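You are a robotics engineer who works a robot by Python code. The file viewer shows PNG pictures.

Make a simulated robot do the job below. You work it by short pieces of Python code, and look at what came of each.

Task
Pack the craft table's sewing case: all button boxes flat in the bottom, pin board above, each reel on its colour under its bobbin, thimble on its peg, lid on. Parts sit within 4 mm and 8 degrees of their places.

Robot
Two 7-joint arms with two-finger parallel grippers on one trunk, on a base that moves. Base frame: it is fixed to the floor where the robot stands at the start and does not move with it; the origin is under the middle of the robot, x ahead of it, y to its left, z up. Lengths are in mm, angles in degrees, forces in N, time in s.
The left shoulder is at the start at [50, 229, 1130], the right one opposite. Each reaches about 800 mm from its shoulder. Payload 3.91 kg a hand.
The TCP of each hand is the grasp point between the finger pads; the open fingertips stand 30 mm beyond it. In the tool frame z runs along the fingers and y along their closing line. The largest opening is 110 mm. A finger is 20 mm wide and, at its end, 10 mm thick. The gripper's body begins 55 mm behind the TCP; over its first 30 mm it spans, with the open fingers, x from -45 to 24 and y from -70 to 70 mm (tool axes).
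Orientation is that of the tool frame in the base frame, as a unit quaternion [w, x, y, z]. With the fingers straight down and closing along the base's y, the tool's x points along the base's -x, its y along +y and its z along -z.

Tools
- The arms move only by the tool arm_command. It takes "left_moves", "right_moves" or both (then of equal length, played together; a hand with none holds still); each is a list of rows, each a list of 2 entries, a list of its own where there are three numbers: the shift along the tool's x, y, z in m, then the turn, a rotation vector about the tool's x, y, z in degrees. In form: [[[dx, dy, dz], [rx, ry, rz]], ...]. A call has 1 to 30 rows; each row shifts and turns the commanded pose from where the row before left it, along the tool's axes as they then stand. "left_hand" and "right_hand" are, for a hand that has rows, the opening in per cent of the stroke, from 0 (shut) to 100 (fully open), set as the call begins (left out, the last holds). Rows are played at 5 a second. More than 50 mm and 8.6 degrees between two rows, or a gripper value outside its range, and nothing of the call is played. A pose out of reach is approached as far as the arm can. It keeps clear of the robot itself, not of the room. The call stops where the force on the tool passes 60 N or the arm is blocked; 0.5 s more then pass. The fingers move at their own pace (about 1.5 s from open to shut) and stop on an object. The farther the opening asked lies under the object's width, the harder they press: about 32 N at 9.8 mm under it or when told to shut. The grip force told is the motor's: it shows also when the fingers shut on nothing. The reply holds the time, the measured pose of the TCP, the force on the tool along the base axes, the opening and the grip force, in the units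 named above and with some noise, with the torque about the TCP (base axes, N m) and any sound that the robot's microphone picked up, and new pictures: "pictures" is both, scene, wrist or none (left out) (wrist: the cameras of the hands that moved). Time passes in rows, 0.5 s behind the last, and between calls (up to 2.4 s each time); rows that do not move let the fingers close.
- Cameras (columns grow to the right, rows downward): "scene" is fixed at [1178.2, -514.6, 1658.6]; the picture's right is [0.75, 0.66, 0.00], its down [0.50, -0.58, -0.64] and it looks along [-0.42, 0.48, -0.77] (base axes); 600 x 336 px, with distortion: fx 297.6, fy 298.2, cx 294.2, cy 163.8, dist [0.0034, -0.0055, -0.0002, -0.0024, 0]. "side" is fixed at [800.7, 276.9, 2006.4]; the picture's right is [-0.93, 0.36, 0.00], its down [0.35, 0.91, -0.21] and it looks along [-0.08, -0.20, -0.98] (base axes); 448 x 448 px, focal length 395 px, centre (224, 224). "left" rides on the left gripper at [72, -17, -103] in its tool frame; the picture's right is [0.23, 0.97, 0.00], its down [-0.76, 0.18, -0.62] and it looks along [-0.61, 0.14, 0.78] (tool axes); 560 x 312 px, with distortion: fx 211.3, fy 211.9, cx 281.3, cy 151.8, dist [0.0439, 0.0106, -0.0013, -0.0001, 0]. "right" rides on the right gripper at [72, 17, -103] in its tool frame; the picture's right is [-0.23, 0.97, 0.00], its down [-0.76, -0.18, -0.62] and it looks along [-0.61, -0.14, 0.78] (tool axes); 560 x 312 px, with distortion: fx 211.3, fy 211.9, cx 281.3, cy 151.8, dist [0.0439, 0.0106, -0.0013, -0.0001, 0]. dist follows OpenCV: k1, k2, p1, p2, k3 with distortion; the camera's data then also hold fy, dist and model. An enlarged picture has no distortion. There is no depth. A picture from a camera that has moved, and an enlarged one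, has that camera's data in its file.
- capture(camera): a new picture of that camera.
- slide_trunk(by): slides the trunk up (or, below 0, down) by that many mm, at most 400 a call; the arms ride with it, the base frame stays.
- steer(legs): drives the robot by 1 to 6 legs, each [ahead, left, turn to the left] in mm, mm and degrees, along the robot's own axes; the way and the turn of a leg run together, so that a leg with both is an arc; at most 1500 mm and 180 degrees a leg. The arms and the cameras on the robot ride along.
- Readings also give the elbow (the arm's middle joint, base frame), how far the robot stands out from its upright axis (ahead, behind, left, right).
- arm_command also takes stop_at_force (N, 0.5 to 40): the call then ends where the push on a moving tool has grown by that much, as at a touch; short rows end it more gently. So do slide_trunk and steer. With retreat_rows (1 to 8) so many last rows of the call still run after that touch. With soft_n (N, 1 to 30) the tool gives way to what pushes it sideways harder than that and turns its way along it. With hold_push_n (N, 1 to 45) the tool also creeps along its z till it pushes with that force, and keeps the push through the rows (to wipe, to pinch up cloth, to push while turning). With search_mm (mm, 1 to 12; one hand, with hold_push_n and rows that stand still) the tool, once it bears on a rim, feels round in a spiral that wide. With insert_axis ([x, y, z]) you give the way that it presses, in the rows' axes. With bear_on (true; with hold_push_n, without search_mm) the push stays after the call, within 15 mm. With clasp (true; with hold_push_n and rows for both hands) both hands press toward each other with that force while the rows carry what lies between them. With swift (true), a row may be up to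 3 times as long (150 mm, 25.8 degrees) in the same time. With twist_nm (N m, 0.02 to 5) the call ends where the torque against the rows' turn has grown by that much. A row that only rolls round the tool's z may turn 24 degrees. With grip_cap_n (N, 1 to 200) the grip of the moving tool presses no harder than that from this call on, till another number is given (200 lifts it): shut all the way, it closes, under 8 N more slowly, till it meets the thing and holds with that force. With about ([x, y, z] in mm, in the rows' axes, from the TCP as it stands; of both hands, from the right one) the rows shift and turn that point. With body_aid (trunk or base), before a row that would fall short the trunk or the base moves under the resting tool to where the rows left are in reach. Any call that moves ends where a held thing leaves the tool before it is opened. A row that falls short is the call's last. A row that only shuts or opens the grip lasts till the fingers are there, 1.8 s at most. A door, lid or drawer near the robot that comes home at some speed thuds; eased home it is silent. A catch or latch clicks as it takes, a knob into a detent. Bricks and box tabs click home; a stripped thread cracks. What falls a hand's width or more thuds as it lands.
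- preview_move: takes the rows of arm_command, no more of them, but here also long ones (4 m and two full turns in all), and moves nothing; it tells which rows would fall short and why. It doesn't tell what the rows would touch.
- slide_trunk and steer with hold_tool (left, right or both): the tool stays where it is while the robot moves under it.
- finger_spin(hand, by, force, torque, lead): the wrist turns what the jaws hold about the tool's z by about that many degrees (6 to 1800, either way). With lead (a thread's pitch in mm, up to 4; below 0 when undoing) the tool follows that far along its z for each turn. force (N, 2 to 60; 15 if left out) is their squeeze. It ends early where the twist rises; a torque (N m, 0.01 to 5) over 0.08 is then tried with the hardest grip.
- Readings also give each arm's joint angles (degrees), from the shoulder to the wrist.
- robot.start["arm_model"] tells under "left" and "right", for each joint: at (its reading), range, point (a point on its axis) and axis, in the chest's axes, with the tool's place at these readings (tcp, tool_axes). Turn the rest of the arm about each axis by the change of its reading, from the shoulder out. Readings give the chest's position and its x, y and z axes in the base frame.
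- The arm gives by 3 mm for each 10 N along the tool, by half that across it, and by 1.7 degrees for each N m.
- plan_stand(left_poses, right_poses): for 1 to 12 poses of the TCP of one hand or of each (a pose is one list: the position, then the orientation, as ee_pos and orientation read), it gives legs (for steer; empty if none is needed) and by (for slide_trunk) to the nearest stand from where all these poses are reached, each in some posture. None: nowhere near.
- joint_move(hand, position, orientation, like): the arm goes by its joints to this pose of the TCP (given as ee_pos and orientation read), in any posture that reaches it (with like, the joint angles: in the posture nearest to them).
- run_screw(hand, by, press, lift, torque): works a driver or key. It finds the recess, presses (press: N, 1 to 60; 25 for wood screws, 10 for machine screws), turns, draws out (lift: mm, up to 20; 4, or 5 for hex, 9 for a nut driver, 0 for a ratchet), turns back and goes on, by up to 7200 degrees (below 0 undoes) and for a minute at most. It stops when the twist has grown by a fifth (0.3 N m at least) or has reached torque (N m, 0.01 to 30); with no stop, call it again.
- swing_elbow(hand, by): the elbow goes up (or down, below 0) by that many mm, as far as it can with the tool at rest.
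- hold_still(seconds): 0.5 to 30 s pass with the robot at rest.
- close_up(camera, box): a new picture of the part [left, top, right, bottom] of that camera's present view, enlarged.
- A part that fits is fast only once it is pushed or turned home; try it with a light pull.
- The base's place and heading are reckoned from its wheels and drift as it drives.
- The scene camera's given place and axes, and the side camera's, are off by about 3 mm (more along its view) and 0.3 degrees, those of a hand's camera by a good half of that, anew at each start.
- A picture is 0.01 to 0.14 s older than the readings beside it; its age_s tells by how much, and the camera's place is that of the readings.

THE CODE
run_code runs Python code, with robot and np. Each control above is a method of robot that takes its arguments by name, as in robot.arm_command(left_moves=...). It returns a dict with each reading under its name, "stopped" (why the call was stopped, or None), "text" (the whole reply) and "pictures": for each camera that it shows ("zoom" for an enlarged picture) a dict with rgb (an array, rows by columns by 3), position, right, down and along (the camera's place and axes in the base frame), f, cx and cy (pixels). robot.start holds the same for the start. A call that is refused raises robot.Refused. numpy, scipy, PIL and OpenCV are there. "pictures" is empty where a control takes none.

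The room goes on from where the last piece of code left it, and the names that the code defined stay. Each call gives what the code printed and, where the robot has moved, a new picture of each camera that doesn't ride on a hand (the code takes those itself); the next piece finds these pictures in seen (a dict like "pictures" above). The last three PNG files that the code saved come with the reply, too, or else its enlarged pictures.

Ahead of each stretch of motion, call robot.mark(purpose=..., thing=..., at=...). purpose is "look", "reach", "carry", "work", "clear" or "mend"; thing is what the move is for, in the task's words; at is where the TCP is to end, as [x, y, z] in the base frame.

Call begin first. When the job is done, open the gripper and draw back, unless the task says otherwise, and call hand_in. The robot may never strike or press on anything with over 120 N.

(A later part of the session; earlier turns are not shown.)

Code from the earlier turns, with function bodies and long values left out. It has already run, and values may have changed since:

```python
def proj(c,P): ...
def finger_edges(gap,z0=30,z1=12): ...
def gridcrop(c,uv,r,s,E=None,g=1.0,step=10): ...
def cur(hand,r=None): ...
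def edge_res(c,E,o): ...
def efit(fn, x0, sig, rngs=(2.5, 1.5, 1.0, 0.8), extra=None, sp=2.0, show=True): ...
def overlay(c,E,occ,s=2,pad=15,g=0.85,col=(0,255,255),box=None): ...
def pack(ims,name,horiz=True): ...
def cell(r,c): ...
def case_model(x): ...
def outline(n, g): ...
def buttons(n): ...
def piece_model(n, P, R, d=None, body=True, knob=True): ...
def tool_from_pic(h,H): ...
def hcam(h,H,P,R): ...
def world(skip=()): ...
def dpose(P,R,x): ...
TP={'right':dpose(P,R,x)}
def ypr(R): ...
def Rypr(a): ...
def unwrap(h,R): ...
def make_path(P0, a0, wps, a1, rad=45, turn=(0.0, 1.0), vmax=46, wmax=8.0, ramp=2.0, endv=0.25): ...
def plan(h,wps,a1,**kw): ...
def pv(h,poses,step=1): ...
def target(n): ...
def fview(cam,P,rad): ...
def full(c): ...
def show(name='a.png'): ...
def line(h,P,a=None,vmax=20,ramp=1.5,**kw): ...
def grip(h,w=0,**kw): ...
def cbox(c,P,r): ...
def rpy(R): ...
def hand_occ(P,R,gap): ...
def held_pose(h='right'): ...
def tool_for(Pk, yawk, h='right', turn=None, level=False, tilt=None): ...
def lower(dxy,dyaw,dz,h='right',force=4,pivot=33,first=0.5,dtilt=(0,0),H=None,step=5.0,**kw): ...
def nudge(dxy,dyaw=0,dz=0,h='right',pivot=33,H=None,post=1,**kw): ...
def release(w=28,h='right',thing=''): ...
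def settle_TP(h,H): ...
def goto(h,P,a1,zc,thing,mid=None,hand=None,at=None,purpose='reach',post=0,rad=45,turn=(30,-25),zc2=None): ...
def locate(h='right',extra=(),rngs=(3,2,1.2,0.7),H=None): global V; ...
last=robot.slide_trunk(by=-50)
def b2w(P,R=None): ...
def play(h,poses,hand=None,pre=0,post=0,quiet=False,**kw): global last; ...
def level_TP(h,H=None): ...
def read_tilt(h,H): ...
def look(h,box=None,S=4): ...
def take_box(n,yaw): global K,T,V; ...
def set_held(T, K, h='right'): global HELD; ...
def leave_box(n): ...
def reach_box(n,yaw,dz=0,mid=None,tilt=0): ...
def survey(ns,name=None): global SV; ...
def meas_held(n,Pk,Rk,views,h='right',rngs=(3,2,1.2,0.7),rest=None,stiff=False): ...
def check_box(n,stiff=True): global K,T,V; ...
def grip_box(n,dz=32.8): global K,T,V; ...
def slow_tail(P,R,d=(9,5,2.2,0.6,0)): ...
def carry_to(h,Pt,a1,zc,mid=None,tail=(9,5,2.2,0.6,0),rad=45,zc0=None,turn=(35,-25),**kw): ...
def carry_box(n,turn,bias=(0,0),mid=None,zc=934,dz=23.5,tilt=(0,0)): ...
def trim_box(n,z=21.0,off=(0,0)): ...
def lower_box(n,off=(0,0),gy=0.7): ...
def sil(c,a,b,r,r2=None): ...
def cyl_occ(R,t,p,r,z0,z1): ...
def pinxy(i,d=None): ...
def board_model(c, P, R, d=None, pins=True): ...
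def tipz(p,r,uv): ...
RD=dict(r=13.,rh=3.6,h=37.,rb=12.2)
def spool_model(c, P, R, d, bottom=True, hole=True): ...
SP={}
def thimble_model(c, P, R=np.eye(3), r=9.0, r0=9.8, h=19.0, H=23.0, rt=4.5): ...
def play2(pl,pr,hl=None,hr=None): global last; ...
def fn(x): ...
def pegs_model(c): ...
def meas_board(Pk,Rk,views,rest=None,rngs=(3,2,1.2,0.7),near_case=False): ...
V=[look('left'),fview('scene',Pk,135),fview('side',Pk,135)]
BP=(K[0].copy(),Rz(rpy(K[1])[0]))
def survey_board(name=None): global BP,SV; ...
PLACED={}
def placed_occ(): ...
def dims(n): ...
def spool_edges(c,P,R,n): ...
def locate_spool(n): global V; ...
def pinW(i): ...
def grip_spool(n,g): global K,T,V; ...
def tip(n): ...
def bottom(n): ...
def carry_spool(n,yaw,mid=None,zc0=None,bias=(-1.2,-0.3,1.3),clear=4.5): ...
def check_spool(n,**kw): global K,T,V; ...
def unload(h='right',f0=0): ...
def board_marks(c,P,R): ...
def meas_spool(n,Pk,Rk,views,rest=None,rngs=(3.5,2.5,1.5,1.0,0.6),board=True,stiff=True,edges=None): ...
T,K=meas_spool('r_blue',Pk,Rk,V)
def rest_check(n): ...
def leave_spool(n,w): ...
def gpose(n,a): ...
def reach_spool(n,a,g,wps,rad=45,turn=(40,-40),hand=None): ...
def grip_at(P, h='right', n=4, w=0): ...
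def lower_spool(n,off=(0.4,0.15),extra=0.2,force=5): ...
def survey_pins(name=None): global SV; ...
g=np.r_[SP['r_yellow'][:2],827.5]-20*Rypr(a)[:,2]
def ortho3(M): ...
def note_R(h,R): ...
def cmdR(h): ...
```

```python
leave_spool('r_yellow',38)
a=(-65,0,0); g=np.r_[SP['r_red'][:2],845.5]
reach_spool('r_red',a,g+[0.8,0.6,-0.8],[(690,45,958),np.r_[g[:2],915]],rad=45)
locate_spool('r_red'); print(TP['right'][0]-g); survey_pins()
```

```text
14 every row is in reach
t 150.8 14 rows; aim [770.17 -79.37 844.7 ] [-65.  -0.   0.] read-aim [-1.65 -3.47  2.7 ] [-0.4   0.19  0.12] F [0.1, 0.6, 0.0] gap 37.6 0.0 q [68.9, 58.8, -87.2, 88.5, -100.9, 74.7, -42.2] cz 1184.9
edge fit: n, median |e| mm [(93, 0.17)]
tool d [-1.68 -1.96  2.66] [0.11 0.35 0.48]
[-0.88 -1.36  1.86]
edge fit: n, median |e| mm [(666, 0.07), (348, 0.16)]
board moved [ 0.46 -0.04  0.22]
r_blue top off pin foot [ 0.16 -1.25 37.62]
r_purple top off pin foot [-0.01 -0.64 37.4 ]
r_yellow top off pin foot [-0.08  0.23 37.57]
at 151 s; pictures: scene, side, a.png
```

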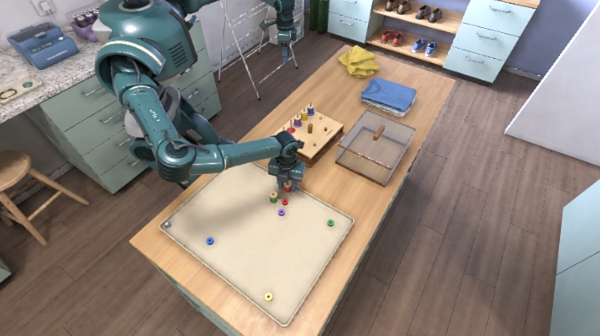

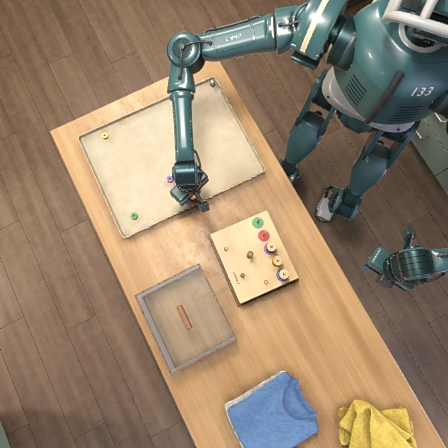

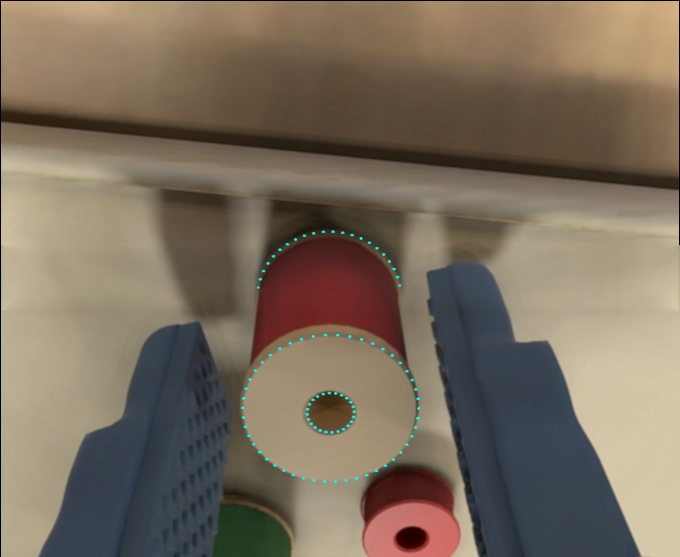

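```python
RD['h']=37.4
def grip_at(P,h='right',n=4,w=0):
    P0,R=TP[h]; P=np.r_[P[:2],P0[2]]
    if np.linalg.norm(P-P0)<1.0: return grip(h,w)
    return play(h,[(P,R)],hand=w,post=n-1)
grip_spool('r_red',g); set_held(T,K); unload()
carry_spool('r_red',-70,mid=[(690,30,976)],zc0=935,bias=(-1.2,-1.0,1.6)); check_spool('r_red')
```

```text
t 151.7 4 rows; aim [769.37 -79.97 847.36] [-65.1    0.05   0.04] read-aim [ 1.23 -0.35 -1.16] [-0.3   0.14  0.08] F [-0.4, 0.7, 0.0] gap 25.8 32.8 q [68.9, 58.4, -87.1, 87.9, -100.9, 74.7, -42.4] cz 1184.9
edge fit: n, median |e| mm [(84, 0.19), (34, 0.34)]
tool d [-0.36  1.66 -1.55 -0.06 -0.1  -0.13] in hand d [ 1.5   0.22 -1.56  0.07  0.17] read-seen [ 1.59 -2.02  0.38]
moved [-0.78  3.11  0.01] [-0.13  0.04  0.07] in hand [1.51 0.21 6.19]
15 every row is in reach
t 154.8 15 rows; aim [610.47 115.12 952.51] [-70.     0.08   0.06] read-aim [ 2.33 -2.24 -0.41] [ 0.31  0.05 -0.25] F [-0.5, -1.1, -0.9] gap 25.8 31.5 q [81.4, 28.4, -85.4, 91.0, -97.3, 90.7, -6.5] cz 1184.6
edge fit: n, median |e| mm [(345, 0.11), (75, 0.11)]
tool d [ 2.29 -0.84  0.44 -0.04  0.18  0.54] in hand d [-0.05 -0.13  0.14  0.07 -0.08] read-seen [ 0.04 -1.39 -0.85]
bottom off tip [ 0.79 -1.99  6.4 ] axis lean [0.25 0.06]
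at 155 s; pictures: scene, side, a.png
```

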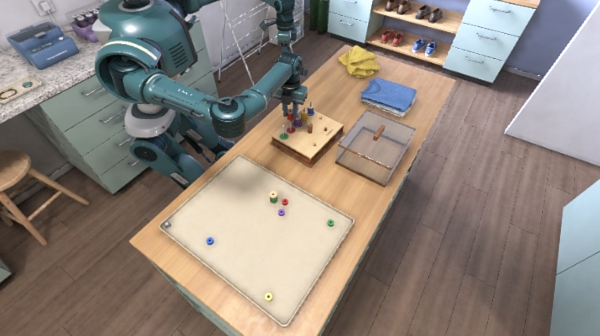

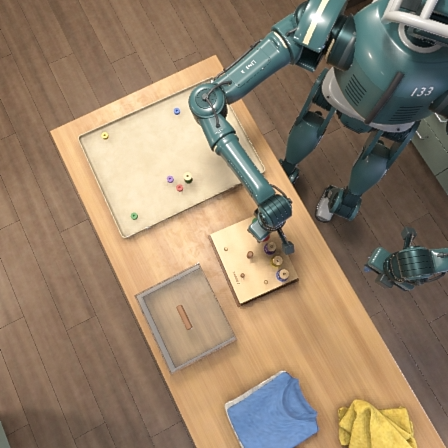

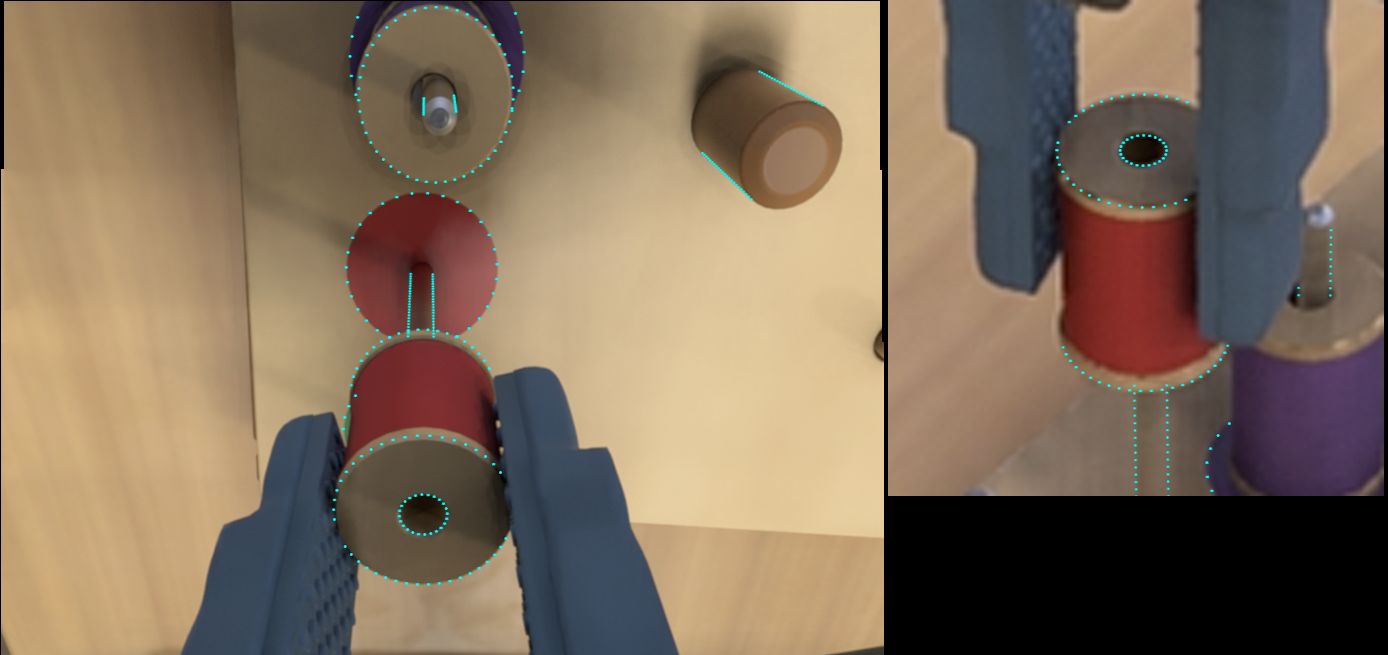

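```python
lower_spool('r_red',off=(0.2,0.1),extra=0.0,force=7); rest_check('r_red')
```

```text
t 158.1 15 rows; aim [612.13 116.36 891.58] [-69.93   0.09   0.03] read-aim [ 0.84 -0.37  0.32] [ 0.24  0.04 -0.21] F [-0.4, 0.5, 0.8] gap 25.8 31.6 q [75.9, 27.2, -88.5, 87.8, -102.1, 84.7, -7.8] cz 1184.7
edge fit: n, median |e| mm [(288, 0.13), (67, 0.2)]
tool d [ 0.61 -0.04  0.26 -0.02  0.21  0.29] in hand d [0.06 0.12 0.04 0.04 0.07] read-seen [ 0.22 -0.33  0.07]
bottom off tip [  0.69   0.17 -54.75] axis lean [0.52 0.04]
above seat 0.22163533042771633
at 158 s; pictures: scene, side, a.png
```

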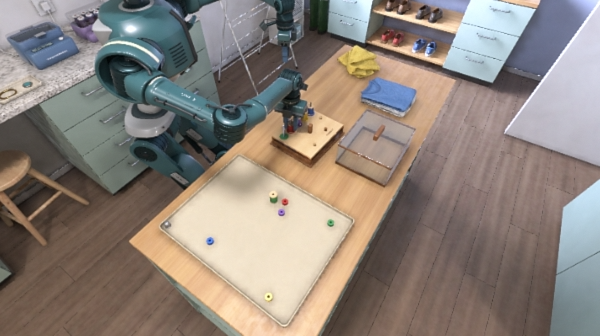

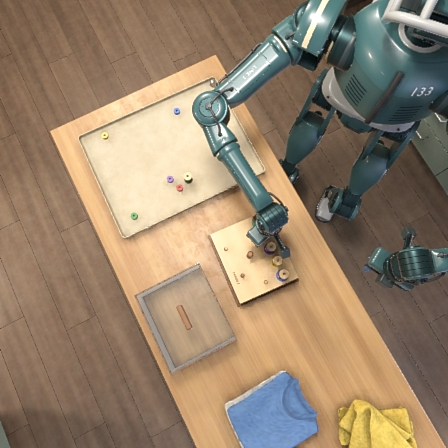

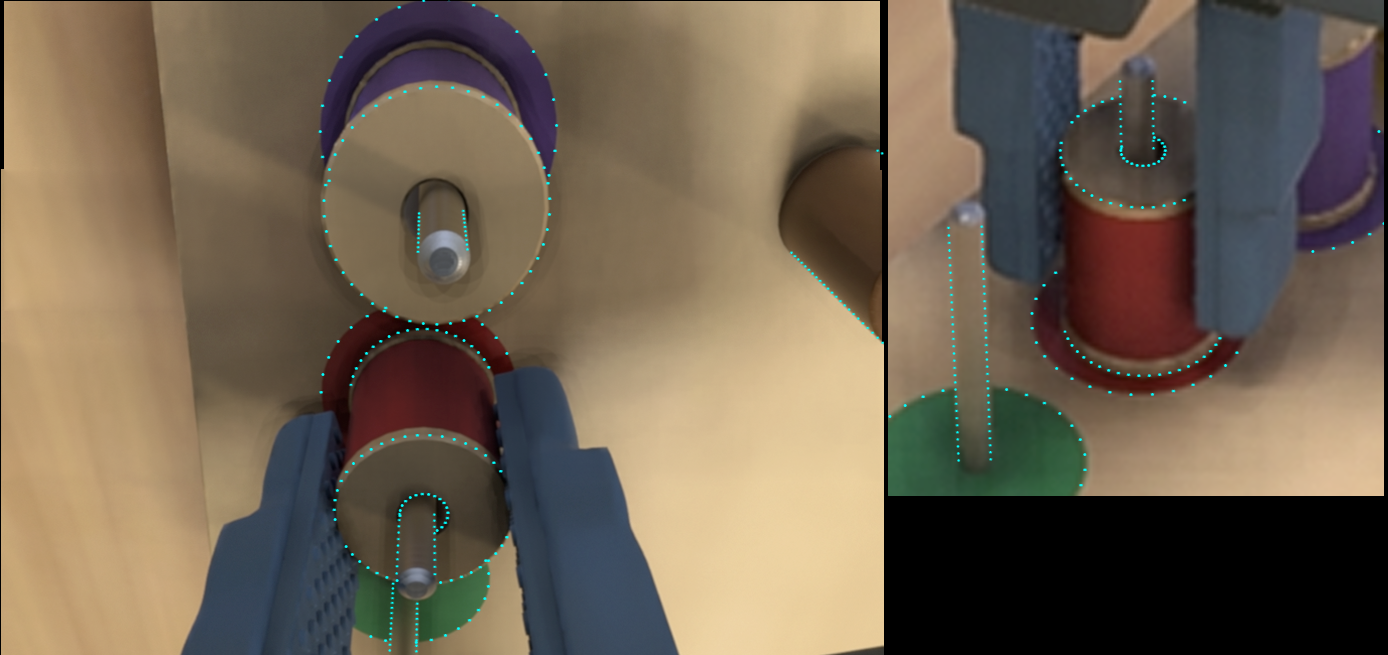

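```python
leave_spool('r_red',38)
a=(-98,0,0); g=np.r_[SP['r_green'][:2],845.5]
reach_spool('r_green',a,g+[0.8,1.0,-1.0],[(660,30,958),np.r_[g[:2],912]],rad=45)
locate_spool('r_green'); print(TP['right'][0]-g)
```

```text
13 every row is in reach
t 161.7 13 rows; aim [ 761.77 -141.98  844.5 ] [-98.  -0.   0.] read-aim [-1.38 -0.01 -0.7 ] [-0.24 -0.17  0.15] F [0.5, 0.3, 0.4] gap 37.8 0.0 q [69.4, 69.4, -90.7, 96.7, -100.1, 71.1, -11.3] cz 1180.8
edge fit: n, median |e| mm [(90, 0.13)]
tool d [-1.7  -0.51 -0.9 ] [0.17 0.34 0.52]
[-0.9   0.49 -1.9 ]
at 162 s; pictures: scene, side, a.png
```

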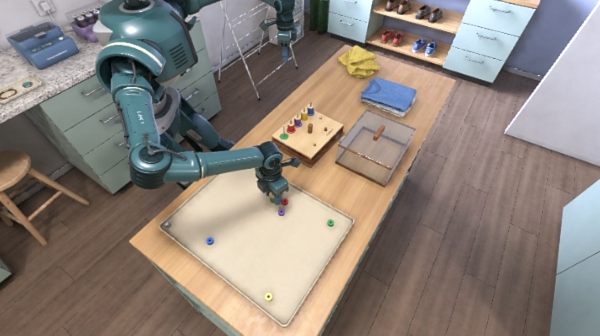

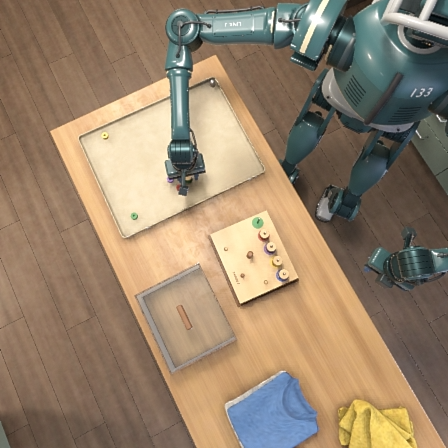

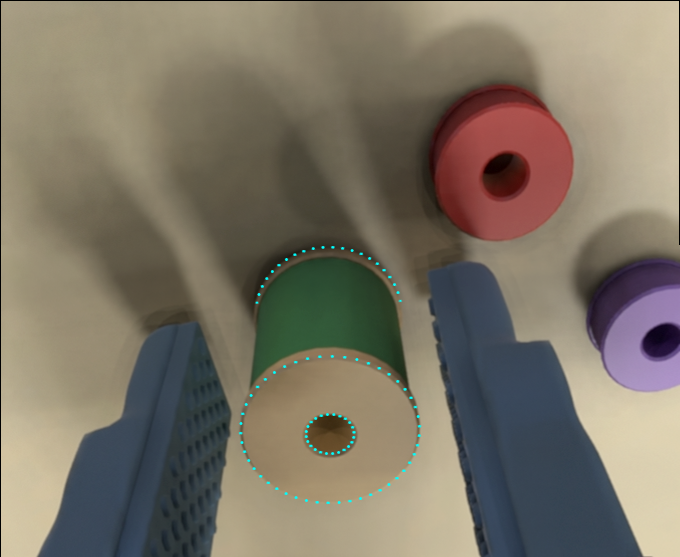

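```python
grip_spool('r_green',g); set_held(T,K); unload()
carry_spool('r_green',-75,zc0=945,bias=(-1.5,0,0.5)); check_spool('r_green')
```

```text
t 162.5 4 rows; aim [ 760.97 -142.98  843.6 ] [-98.04   0.     0.03] read-aim [ 1.63 -0.59  1.3 ] [-0.2  -0.18  0.12] F [0.0, -0.2, 0.5] gap 26.1 31.9 q [69.4, 69.7, -90.6, 96.6, -100.0, 71.2, -11.6] cz 1180.8
edge fit: n, median |e| mm [(84, 0.1), (26, 0.25)]
tool d [ 1.32 -1.36  0.83 -0.03 -0.2  -0.01] in hand d [0.5  0.04 0.83 0.26 0.05] read-seen [0.31 0.77 0.47]
moved [ 1.45 -0.88  0.  ] [-0.01  0.05  0.06] in hand [0.5  0.04 4.83]
15 every row is in reach
t 165.7 15 rows; aim [612.03  74.17 950.01] [-75.     0.01   0.07] read-aim [0.   0.62 0.39] [ 0.06 -0.33 -0.02] F [-1.1, 0.0, -0.5] gap 26.1 31.8 q [80.0, 35.6, -84.7, 100.1, -98.1, 90.7, 0.6] cz 1183.7
edge fit: n, median |e| mm [(273, 0.1), (73, 0.1)]
tool d [-0.39  1.19  0.13  0.22  0.08  0.01] in hand d [ 0.09  0.04 -0.12  0.01 -0.03] read-seen [ 0.39 -0.58  0.25]
bottom off tip [-1.98  1.46  5.26] axis lean [ 0.15 -0.23]
at 166 s; pictures: scene, side, a.png
```

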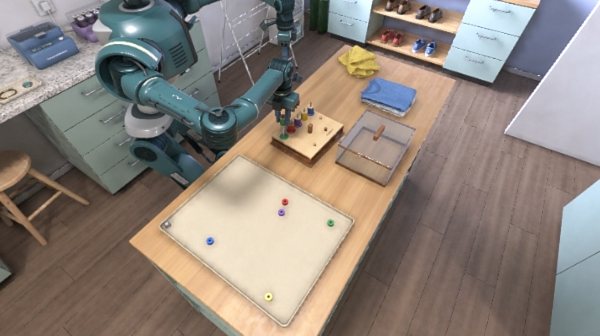

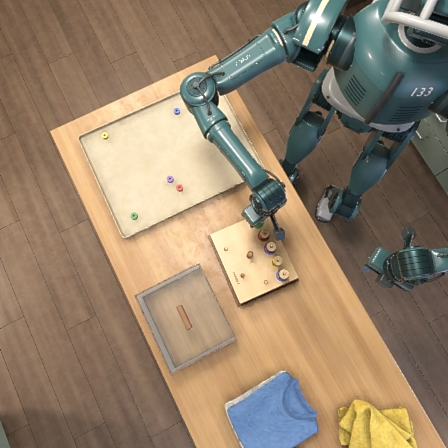

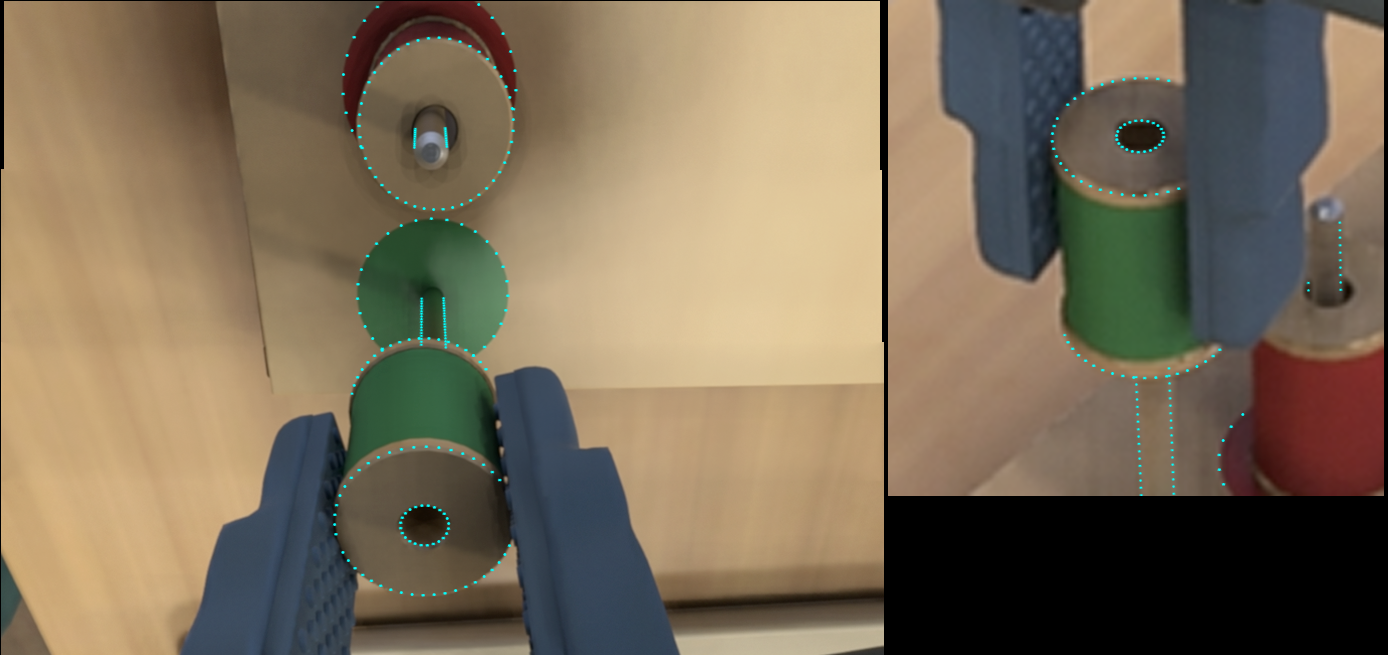

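```python
lower_spool('r_green',off=(0.0,0.1),extra=0.0,force=7); rest_check('r_green')
```

```text
t 169.0 15 rows; aim [613.61  74.01 889.94] [-74.96  -0.02   0.07] read-aim [ 0.72 -0.02 -0.34] [ 0.02 -0.3  -0.03] F [0.6, 0.1, -0.2] gap 26.1 32.5 q [74.4, 35.1, -87.8, 97.3, -103.5, 84.7, -0.8] cz 1183.7
edge fit: n, median |e| mm [(199, 0.13), (44, 0.36)]
tool d [ 0.58 -0.39 -1.34  0.28  0.11  0.05] in hand d [-0.11  0.02  0.02  0.05  0.03] read-seen [0.14 0.37 1.  ]
bottom off tip [  0.5   -0.17 -56.31] axis lean [ 0.33 -0.52]
above seat -1.3629534278403526
at 169 s; pictures: scene, side, a.png
```

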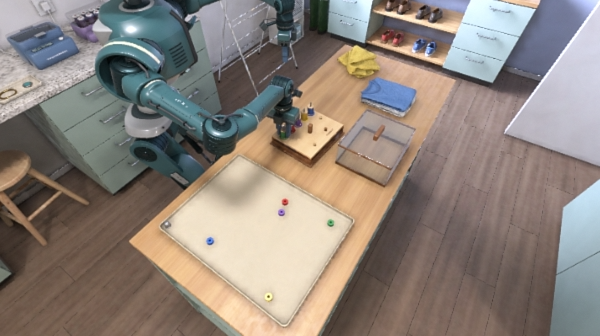

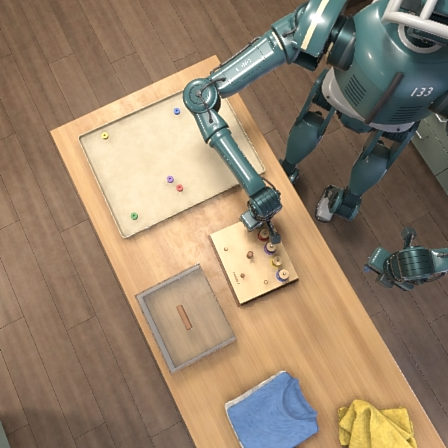

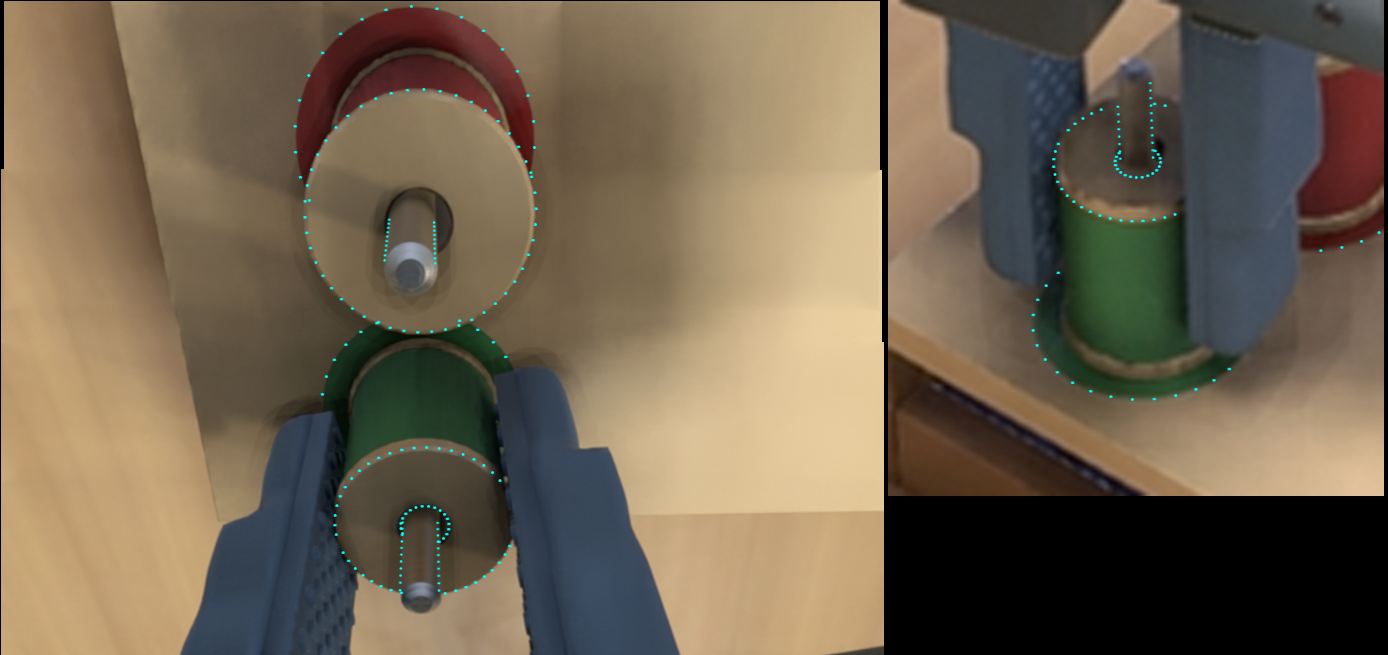

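```python
K=(K[0]+[0,0.3,1.3],K[1]); T=(T[0]+[0,0.3,1.3],T[1])
leave_spool('r_green',37)
FLOOR=802.6
def bob_g(n,a):
    R=Rypr(a); t=np.radians(a[1])
    # the pad's low corner 2 mm over the tray; with a lean the bobbin sits nearer that corner
    xo=0 if a[1]==0 else 3.0
    tipc=np.r_[SP[n][:2],FLOOR+2.0+10*np.sin(t)]-xo*np.r_[R[:2,0],0]
    return tipc-30*R[:,2]
def locate_bob(n):
    global V
    h='right'; H=look(h,[200,30,370,170]); FC=fview('scene',SP[n],20); V=[H]; P,R=TP[h]; R=cmdR(h); gap=last[h+'_finger_gap']+1; pr=b2w(cur(h)[0])
    def fn(x):
        p=P+x; c=hcam(h,H,p,R); E,occ=spool_edges(c,SP[n],np.eye(3),n); return [(c,E,occ+hand_occ(p,R,gap))]
    x=efit(fn,pr-P,[1.2,1.2,0.7],rngs=(2.5,1.5,1.0,0.6),sp=1.0); print('tool d',x,efit.sd,'read-seen',pr-P-x); TP[h]=(P+x,R)
    FE=finger_edges(gap)@R.T+P+x; FE[...,:]=FE
    pack([overlay(*fn(x)[0],s=1,box=full(H)),gridcrop(FC,proj(FC,SP[n]),68,4,FE,0.8,0)],'a.png')
a=(-65,0,0); g=bob_g('b_red',a)
reach_spool('b_red',a,g+[1.0,0.8,5],[(665,15,956),np.r_[g[:2],895]],rad=45)
locate_bob('b_red'); print(TP['right'][0]-g)
```

```text
12 every row is in reach
t 172.5 12 rows; aim [ 797.57 -124.54  839.6 ] [-65.  -0.   0.] read-aim [-0.06 -3.32  1.2 ] [-0.3  -0.1  -0.06] F [-0.5, 0.1, -0.1] gap 37.1 0.1 q [67.9, 63.4, -87.7, 85.1, -98.5, 71.8, -50.2] cz 1188.1
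edge fit: n, median |e| mm [(92, 0.19)]
tool d [-1.43 -1.51  1.  ] [0.13 0.33 0.59] read-seen [ 1.37 -1.81  0.2 ]
[-0.43 -0.71  6.  ]
at 173 s; pictures: scene, side, a.png
```

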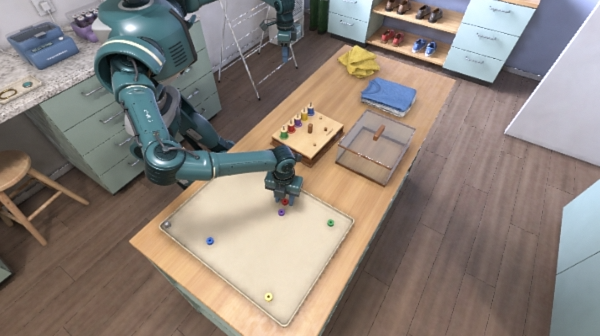

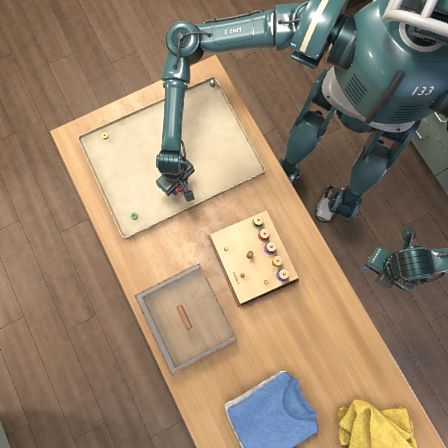

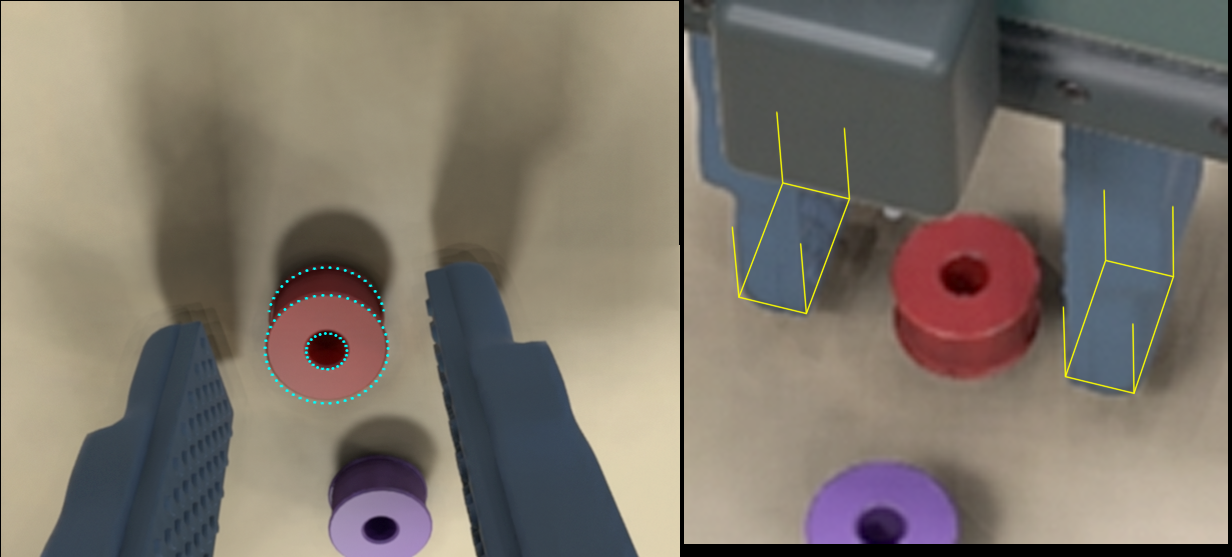

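```python
def take_bob(n,g):
    global V,T,K
    P,R=TP['right']; play('right',[(np.r_[g[:2],g[2]+0.3*(P[2]-g[2])],R),(g,R)],quiet=True); grip('right',0)
    V=[look('right',[200,30,370,170]),fview('scene',SP[n]-[0,0,5],20)]
    T,K=meas_spool(n,SP[n],np.eye(3),V,rest=SP[n][2],board=False,stiff=False,rngs=(2,1.5,1,0.6)); print('moved',K[0]-SP[n],rpy(K[1]),'in hand',(K[0]-T[0])@T[1])
take_bob('b_red',g)
```

```text
t 174.0 1 rows; aim [ 796.57 -125.34  834.6 ] [-65.06  -0.03   0.02] read-aim [ 1.62  0.59 -0.7 ] [-0.25 -0.07 -0.08] F [0.2, 0.4, 0.7] gap 19.5 32.1 q [67.2, 62.7, -87.9, 84.0, -98.7, 71.0, -50.5] cz 1188.1
edge fit: n, median |e| mm [(73, 0.23), (46, 0.11)]
tool d [ 1.39  0.81 -0.61  0.06  0.06 -0.1 ] in hand d [-0.41 -0.32 -0.61 -0.03 -0.04] read-seen [ 0.23 -0.22 -0.09]
moved [1.25 0.33 0.  ] [-0.1   0.01  0.03] in hand [-0.42 -0.33 20.66]
at 174 s; pictures: scene, side, a.png
```

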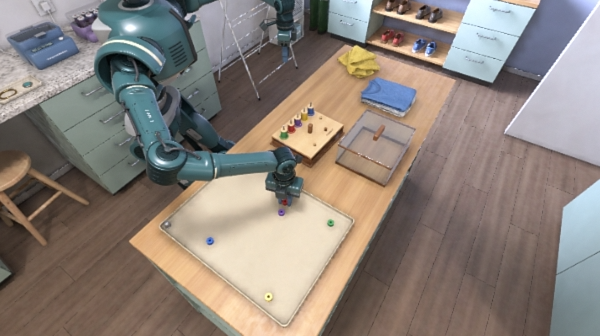

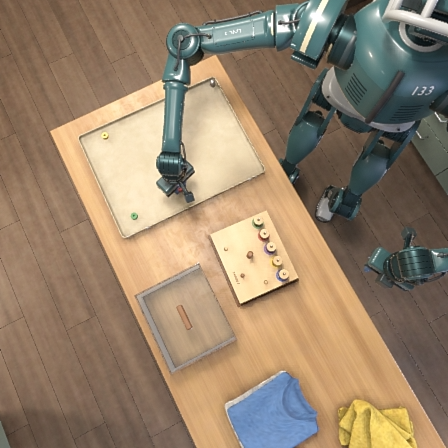

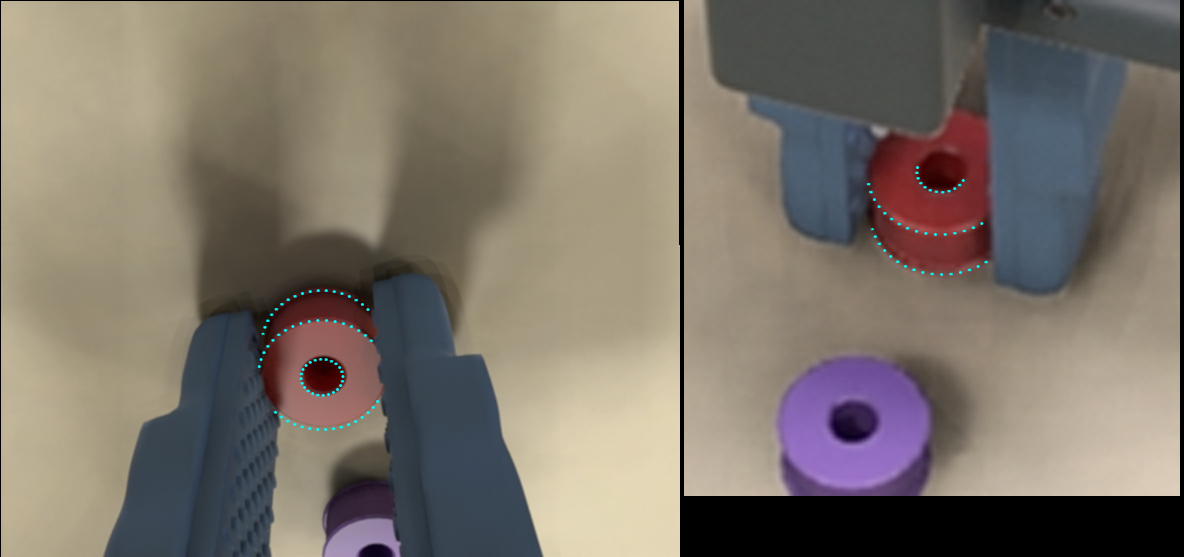

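```python
def carry_spool(n,yaw,mid=None,zc0=None,bias=(-1.2,-0.3,1.0),clear=4.0):
    a=unwrap('right',TP['right'][1]); a1=np.array([yaw,a[1],a[2]]); Pt=tip(n)+[0,0,dims(n)['h']+clear]+bias-Rypr(a1)@HELD[0]
    robot.mark(purpose='carry',thing=n[2:]+(' reel' if n[0]=='r' else ' bobbin'),at=[float(v) for v in Pt-[0,0,60 if n[0]=='r' else 23]])
    carry_to('right',Pt,a1,Pt[2]+27,mid,zc0=zc0,rad=50,turn=(25,-25))
set_held(T,K); unload()
carry_spool('b_red',-70,mid=[(690,20,963)],zc0=890); check_spool('b_red')
```

```text
16 every row is in reach
t 177.4 16 rows; aim [610.31 117.79 938.99] [-70.    -0.06   0.06] read-aim [-0.95 -0.12  0.21] [ 0.15  0.2  -0.25] F [-0.2, 0.0, -0.1] gap 19.5 31.8 q [79.6, 27.6, -85.6, 90.3, -99.2, 89.6, -6.2] cz 1185.1
edge fit: n, median |e| mm [(344, 0.14), (66, 0.16)]
tool d [-1.27 -0.05 -1.15 -0.09  0.09  0.48] in hand d [ 0.32  0.33  0.15 -0.06 -0.01] read-seen [ 0.32 -0.07  1.36]
bottom off tip [-2.3   0.02  3.7 ] axis lean [0.04 0.05]
at 177 s; pictures: scene, side, a.png
```

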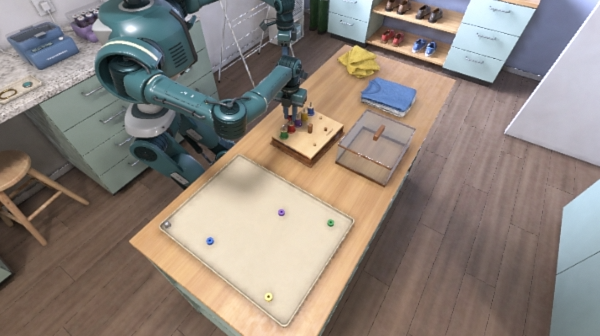

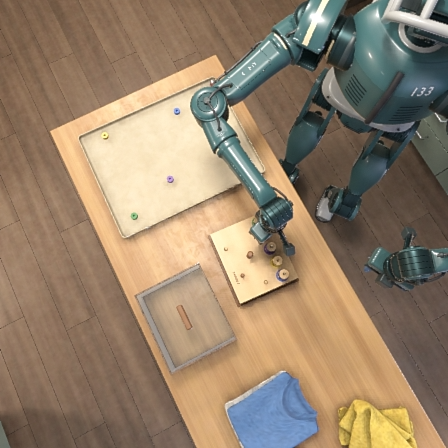

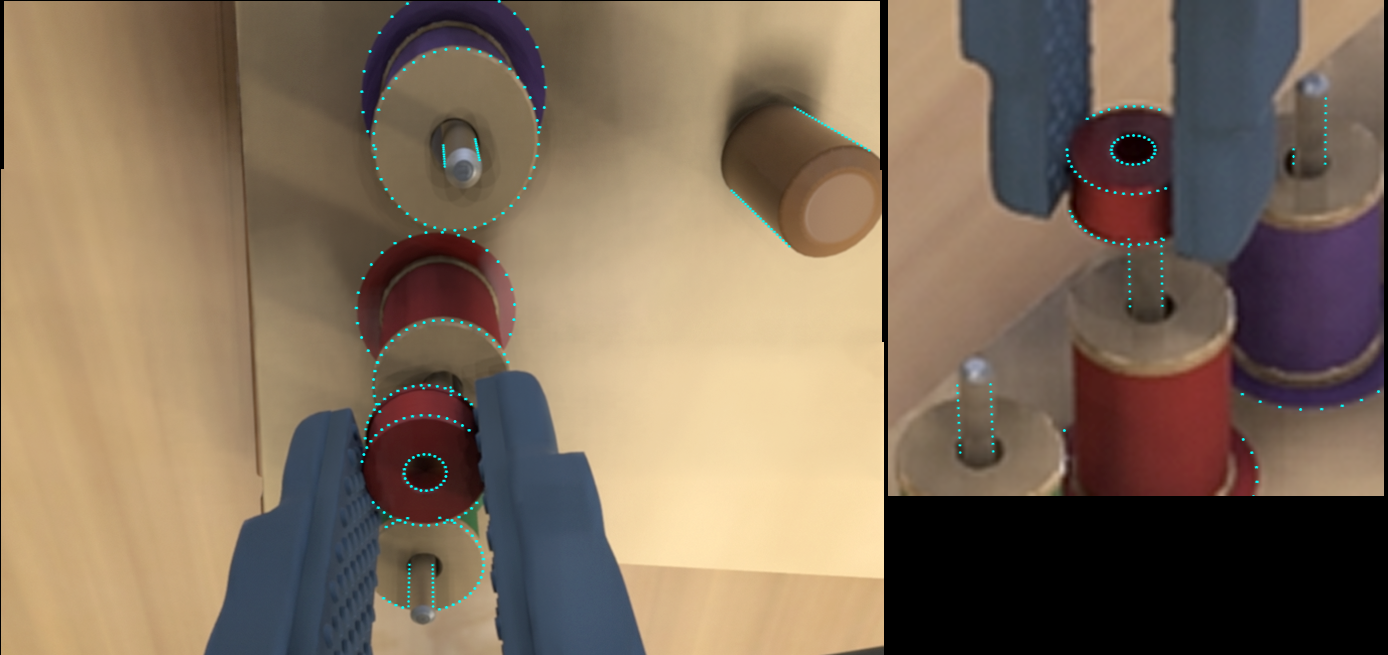

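```python
lower_spool('b_red',off=(0.0,0.0),extra=-0.2,force=6); rest_check('b_red')
```

```text
t 179.1 7 rows; aim [611.33 117.69 916.76] [-69.96  -0.06   0.02] read-aim [0.63 0.19 1.54] [ 0.11  0.13 -0.12] F [0.4, -0.7, 3.0] gap 19.5 31.7 q [77.8, 27.3, -86.6, 88.8, -100.7, 87.6, -7.2] cz 1185.2
edge fit: n, median |e| mm [(296, 0.12), (56, 0.14)]
tool d [ 0.58  0.85  1.09 -0.02  0.04  0.34] in hand d [-0.02 -0.02  0.03 -0.01  0.  ] read-seen [ 0.06 -0.65  0.44]
bottom off tip [  0.55   0.81 -16.31] axis lean [0.07 0.07]
above seat 1.2629969816295912
at 179 s; pictures: scene, side, a.png
```

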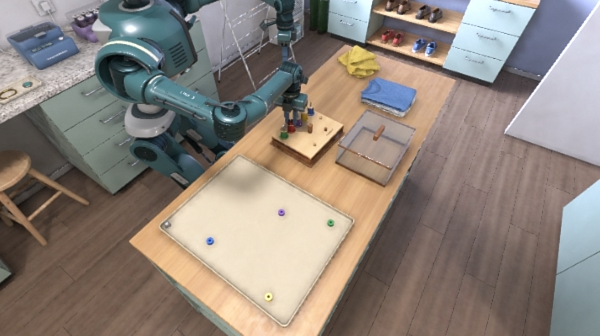

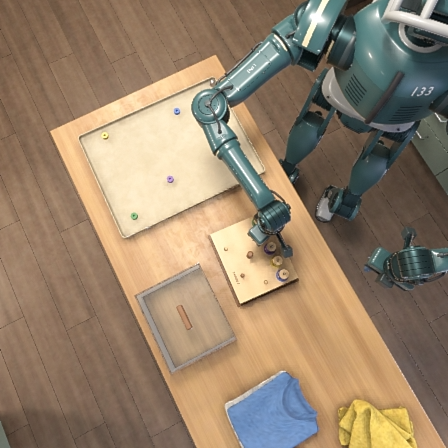

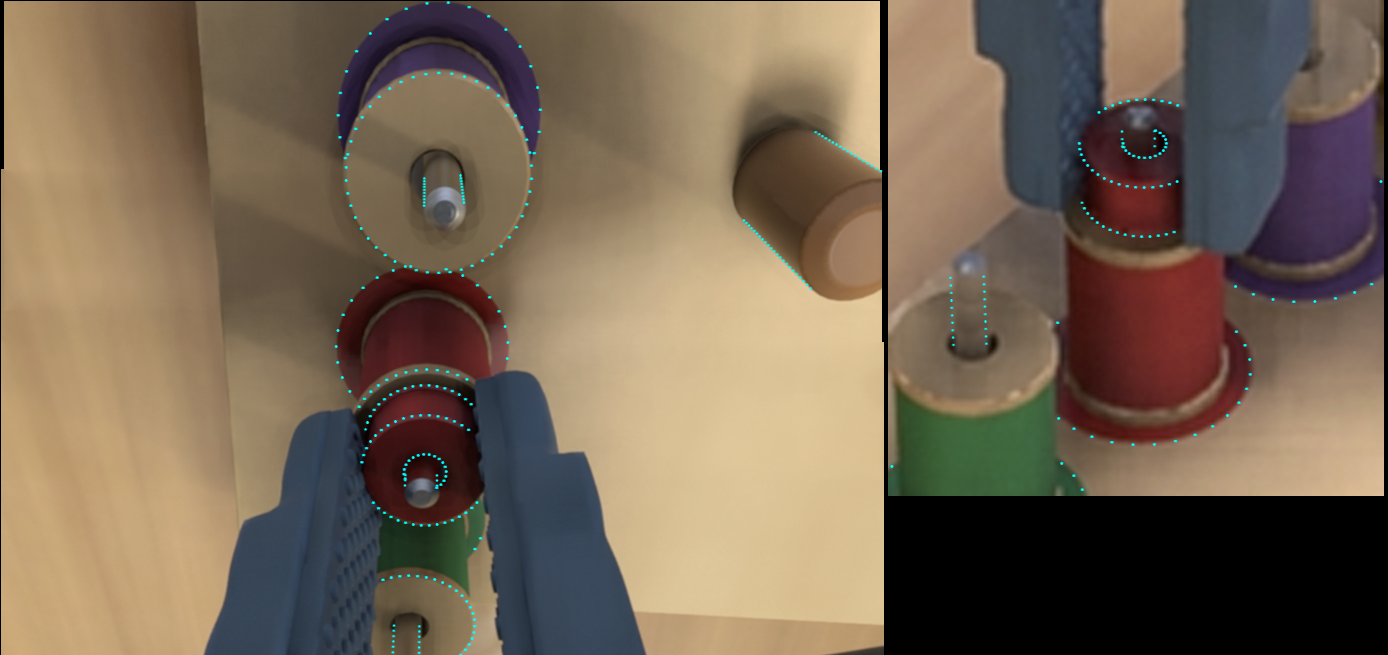

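```python
leave_spool('b_red',33)
a=(-65,0,0); g=bob_g('b_purple',a)
reach_spool('b_purple',a,g+[0.8,0.8,4.5],[(665,15,956),np.r_[g[:2],895]],rad=45,turn=(30,-40))
locate_bob('b_purple'); print(TP['right'][0]-g); survey_pins()
```

```text
13 every row is in reach
t 182.7 13 rows; aim [ 816.08 -162.45  839.1 ] [-65.  -0.   0.] read-aim [ 0.15 -0.89  2.1 ] [ 0.11  0.28 -0.23] F [0.0, -0.1, 0.6] gap 33.9 0.1 q [67.4, 67.1, -87.5, 82.8, -96.6, 71.1, -56.8] cz 1186.9
edge fit: n, median |e| mm [(93, 0.22)]
tool d [-1.17 -0.37  2.08] [0.13 0.33 0.59] read-seen [ 1.32 -0.53  0.02]
[-0.37  0.43  6.58]
edge fit: n, median |e| mm [(639, 0.07), (541, 0.18)]
board moved [0.25 0.05 0.07]
r_blue top off pin foot [ 0.17 -1.04 37.57]
r_purple top off pin foot [-0.19 -0.44 37.49]
r_yellow top off pin foot [-0.16  0.4  37.53]
r_green top off pin foot [ 1.   -0.07 37.53]
b_red top off pin foot [ 0.65  0.31 49.29]
at 183 s; pictures: scene, side, a.png
```

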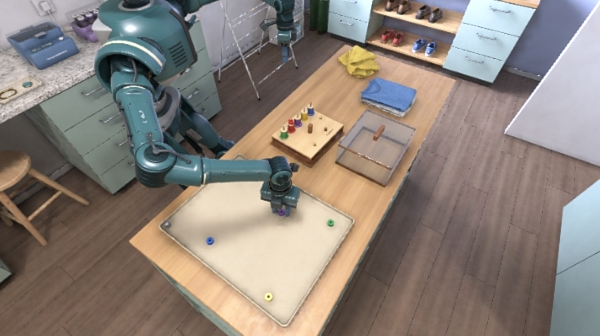

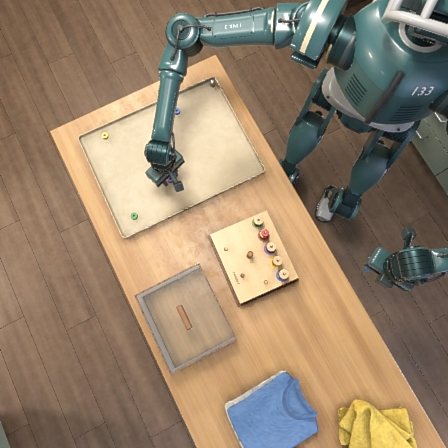

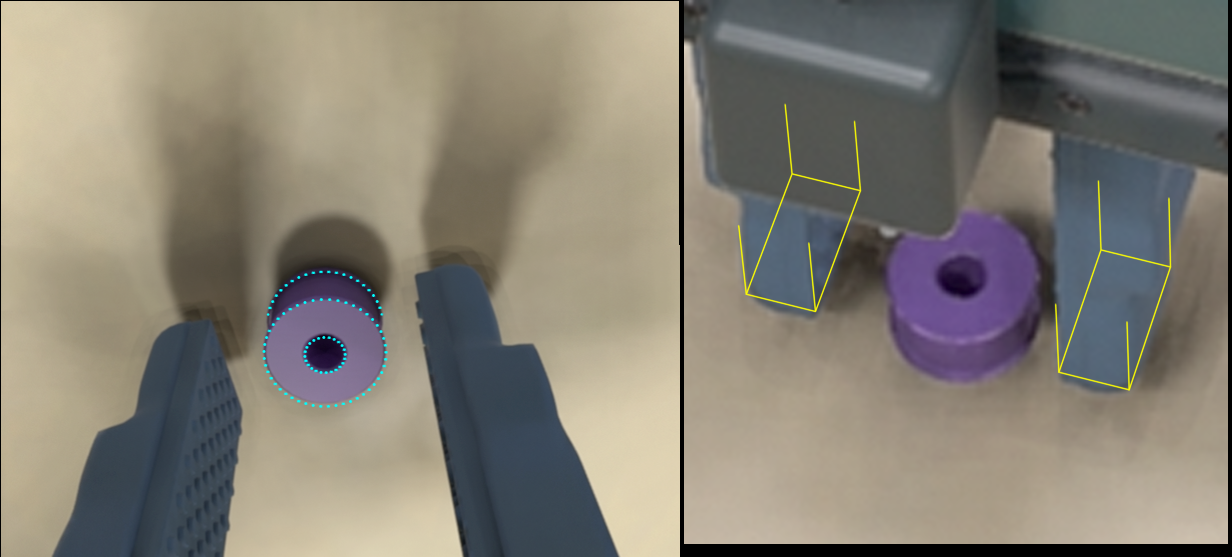

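```python
def leave_spool(n,w):
    set_held(T,K); unload(); PLACED[n]=np.r_[K[0][:2],BP[0][2]+(37.5 if n[0]=='r' else 49.3)]
    release(w,thing=n[2:]+(' reel' if n[0]=='r' else ' bobbin'))
take_bob('b_purple',g); set_held(T,K); unload()
carry_spool('b_purple',-70,mid=[(700,20,963)],zc0=890,bias=(0,0,1.0),clear=4.5); check_spool('b_purple')
```

```text
t 184.0 1 rows; aim [ 815.28 -163.25  834.6 ] [-64.97   0.07  -0.05] read-aim [ 0.46 -1.8  -1.5 ] [ 0.08  0.15 -0.08] F [0.2, 0.7, -0.3] gap 19.7 32.1 q [66.7, 66.6, -87.7, 81.9, -96.8, 70.1, -57.1] cz 1186.9
edge fit: n, median |e| mm [(76, 0.25), (30, 0.12)]
tool d [ 1.43 -0.6  -1.29 -0.09 -0.03  0.15] in hand d [ 0.97 -0.39 -1.3  -0.02  0.12] read-seen [-0.97 -1.19 -0.21]
moved [ 0.68  0.08 -0.  ] [0.15 0.   0.03] in hand [ 0.99 -0.37 19.98]
17 every row is in reach
t 187.5 17 rows; aim [610.22 159.78 938.83] [-70.     0.1   -0.08] read-aim [ 0.57  1.2  -1.43] [0.06 0.15 0.12] F [0.3, -0.5, -0.5] gap 19.7 32.1 q [81.2, 19.5, -86.6, 78.9, -98.2, 89.2, -9.3] cz 1183.2
edge fit: n, median |e| mm [(340, 0.1), (66, 0.22)]
tool d [ 0.78  1.1  -0.83 -0.05 -0.12  0.16] in hand d [ 0.29  0.24  0.1  -0.06 -0.01] read-seen [-0.21  0.1  -0.6 ]
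bottom off tip [0.98 1.43 4.56] axis lean [-0.17  0.01]
at 188 s; pictures: scene, side, a.png
```

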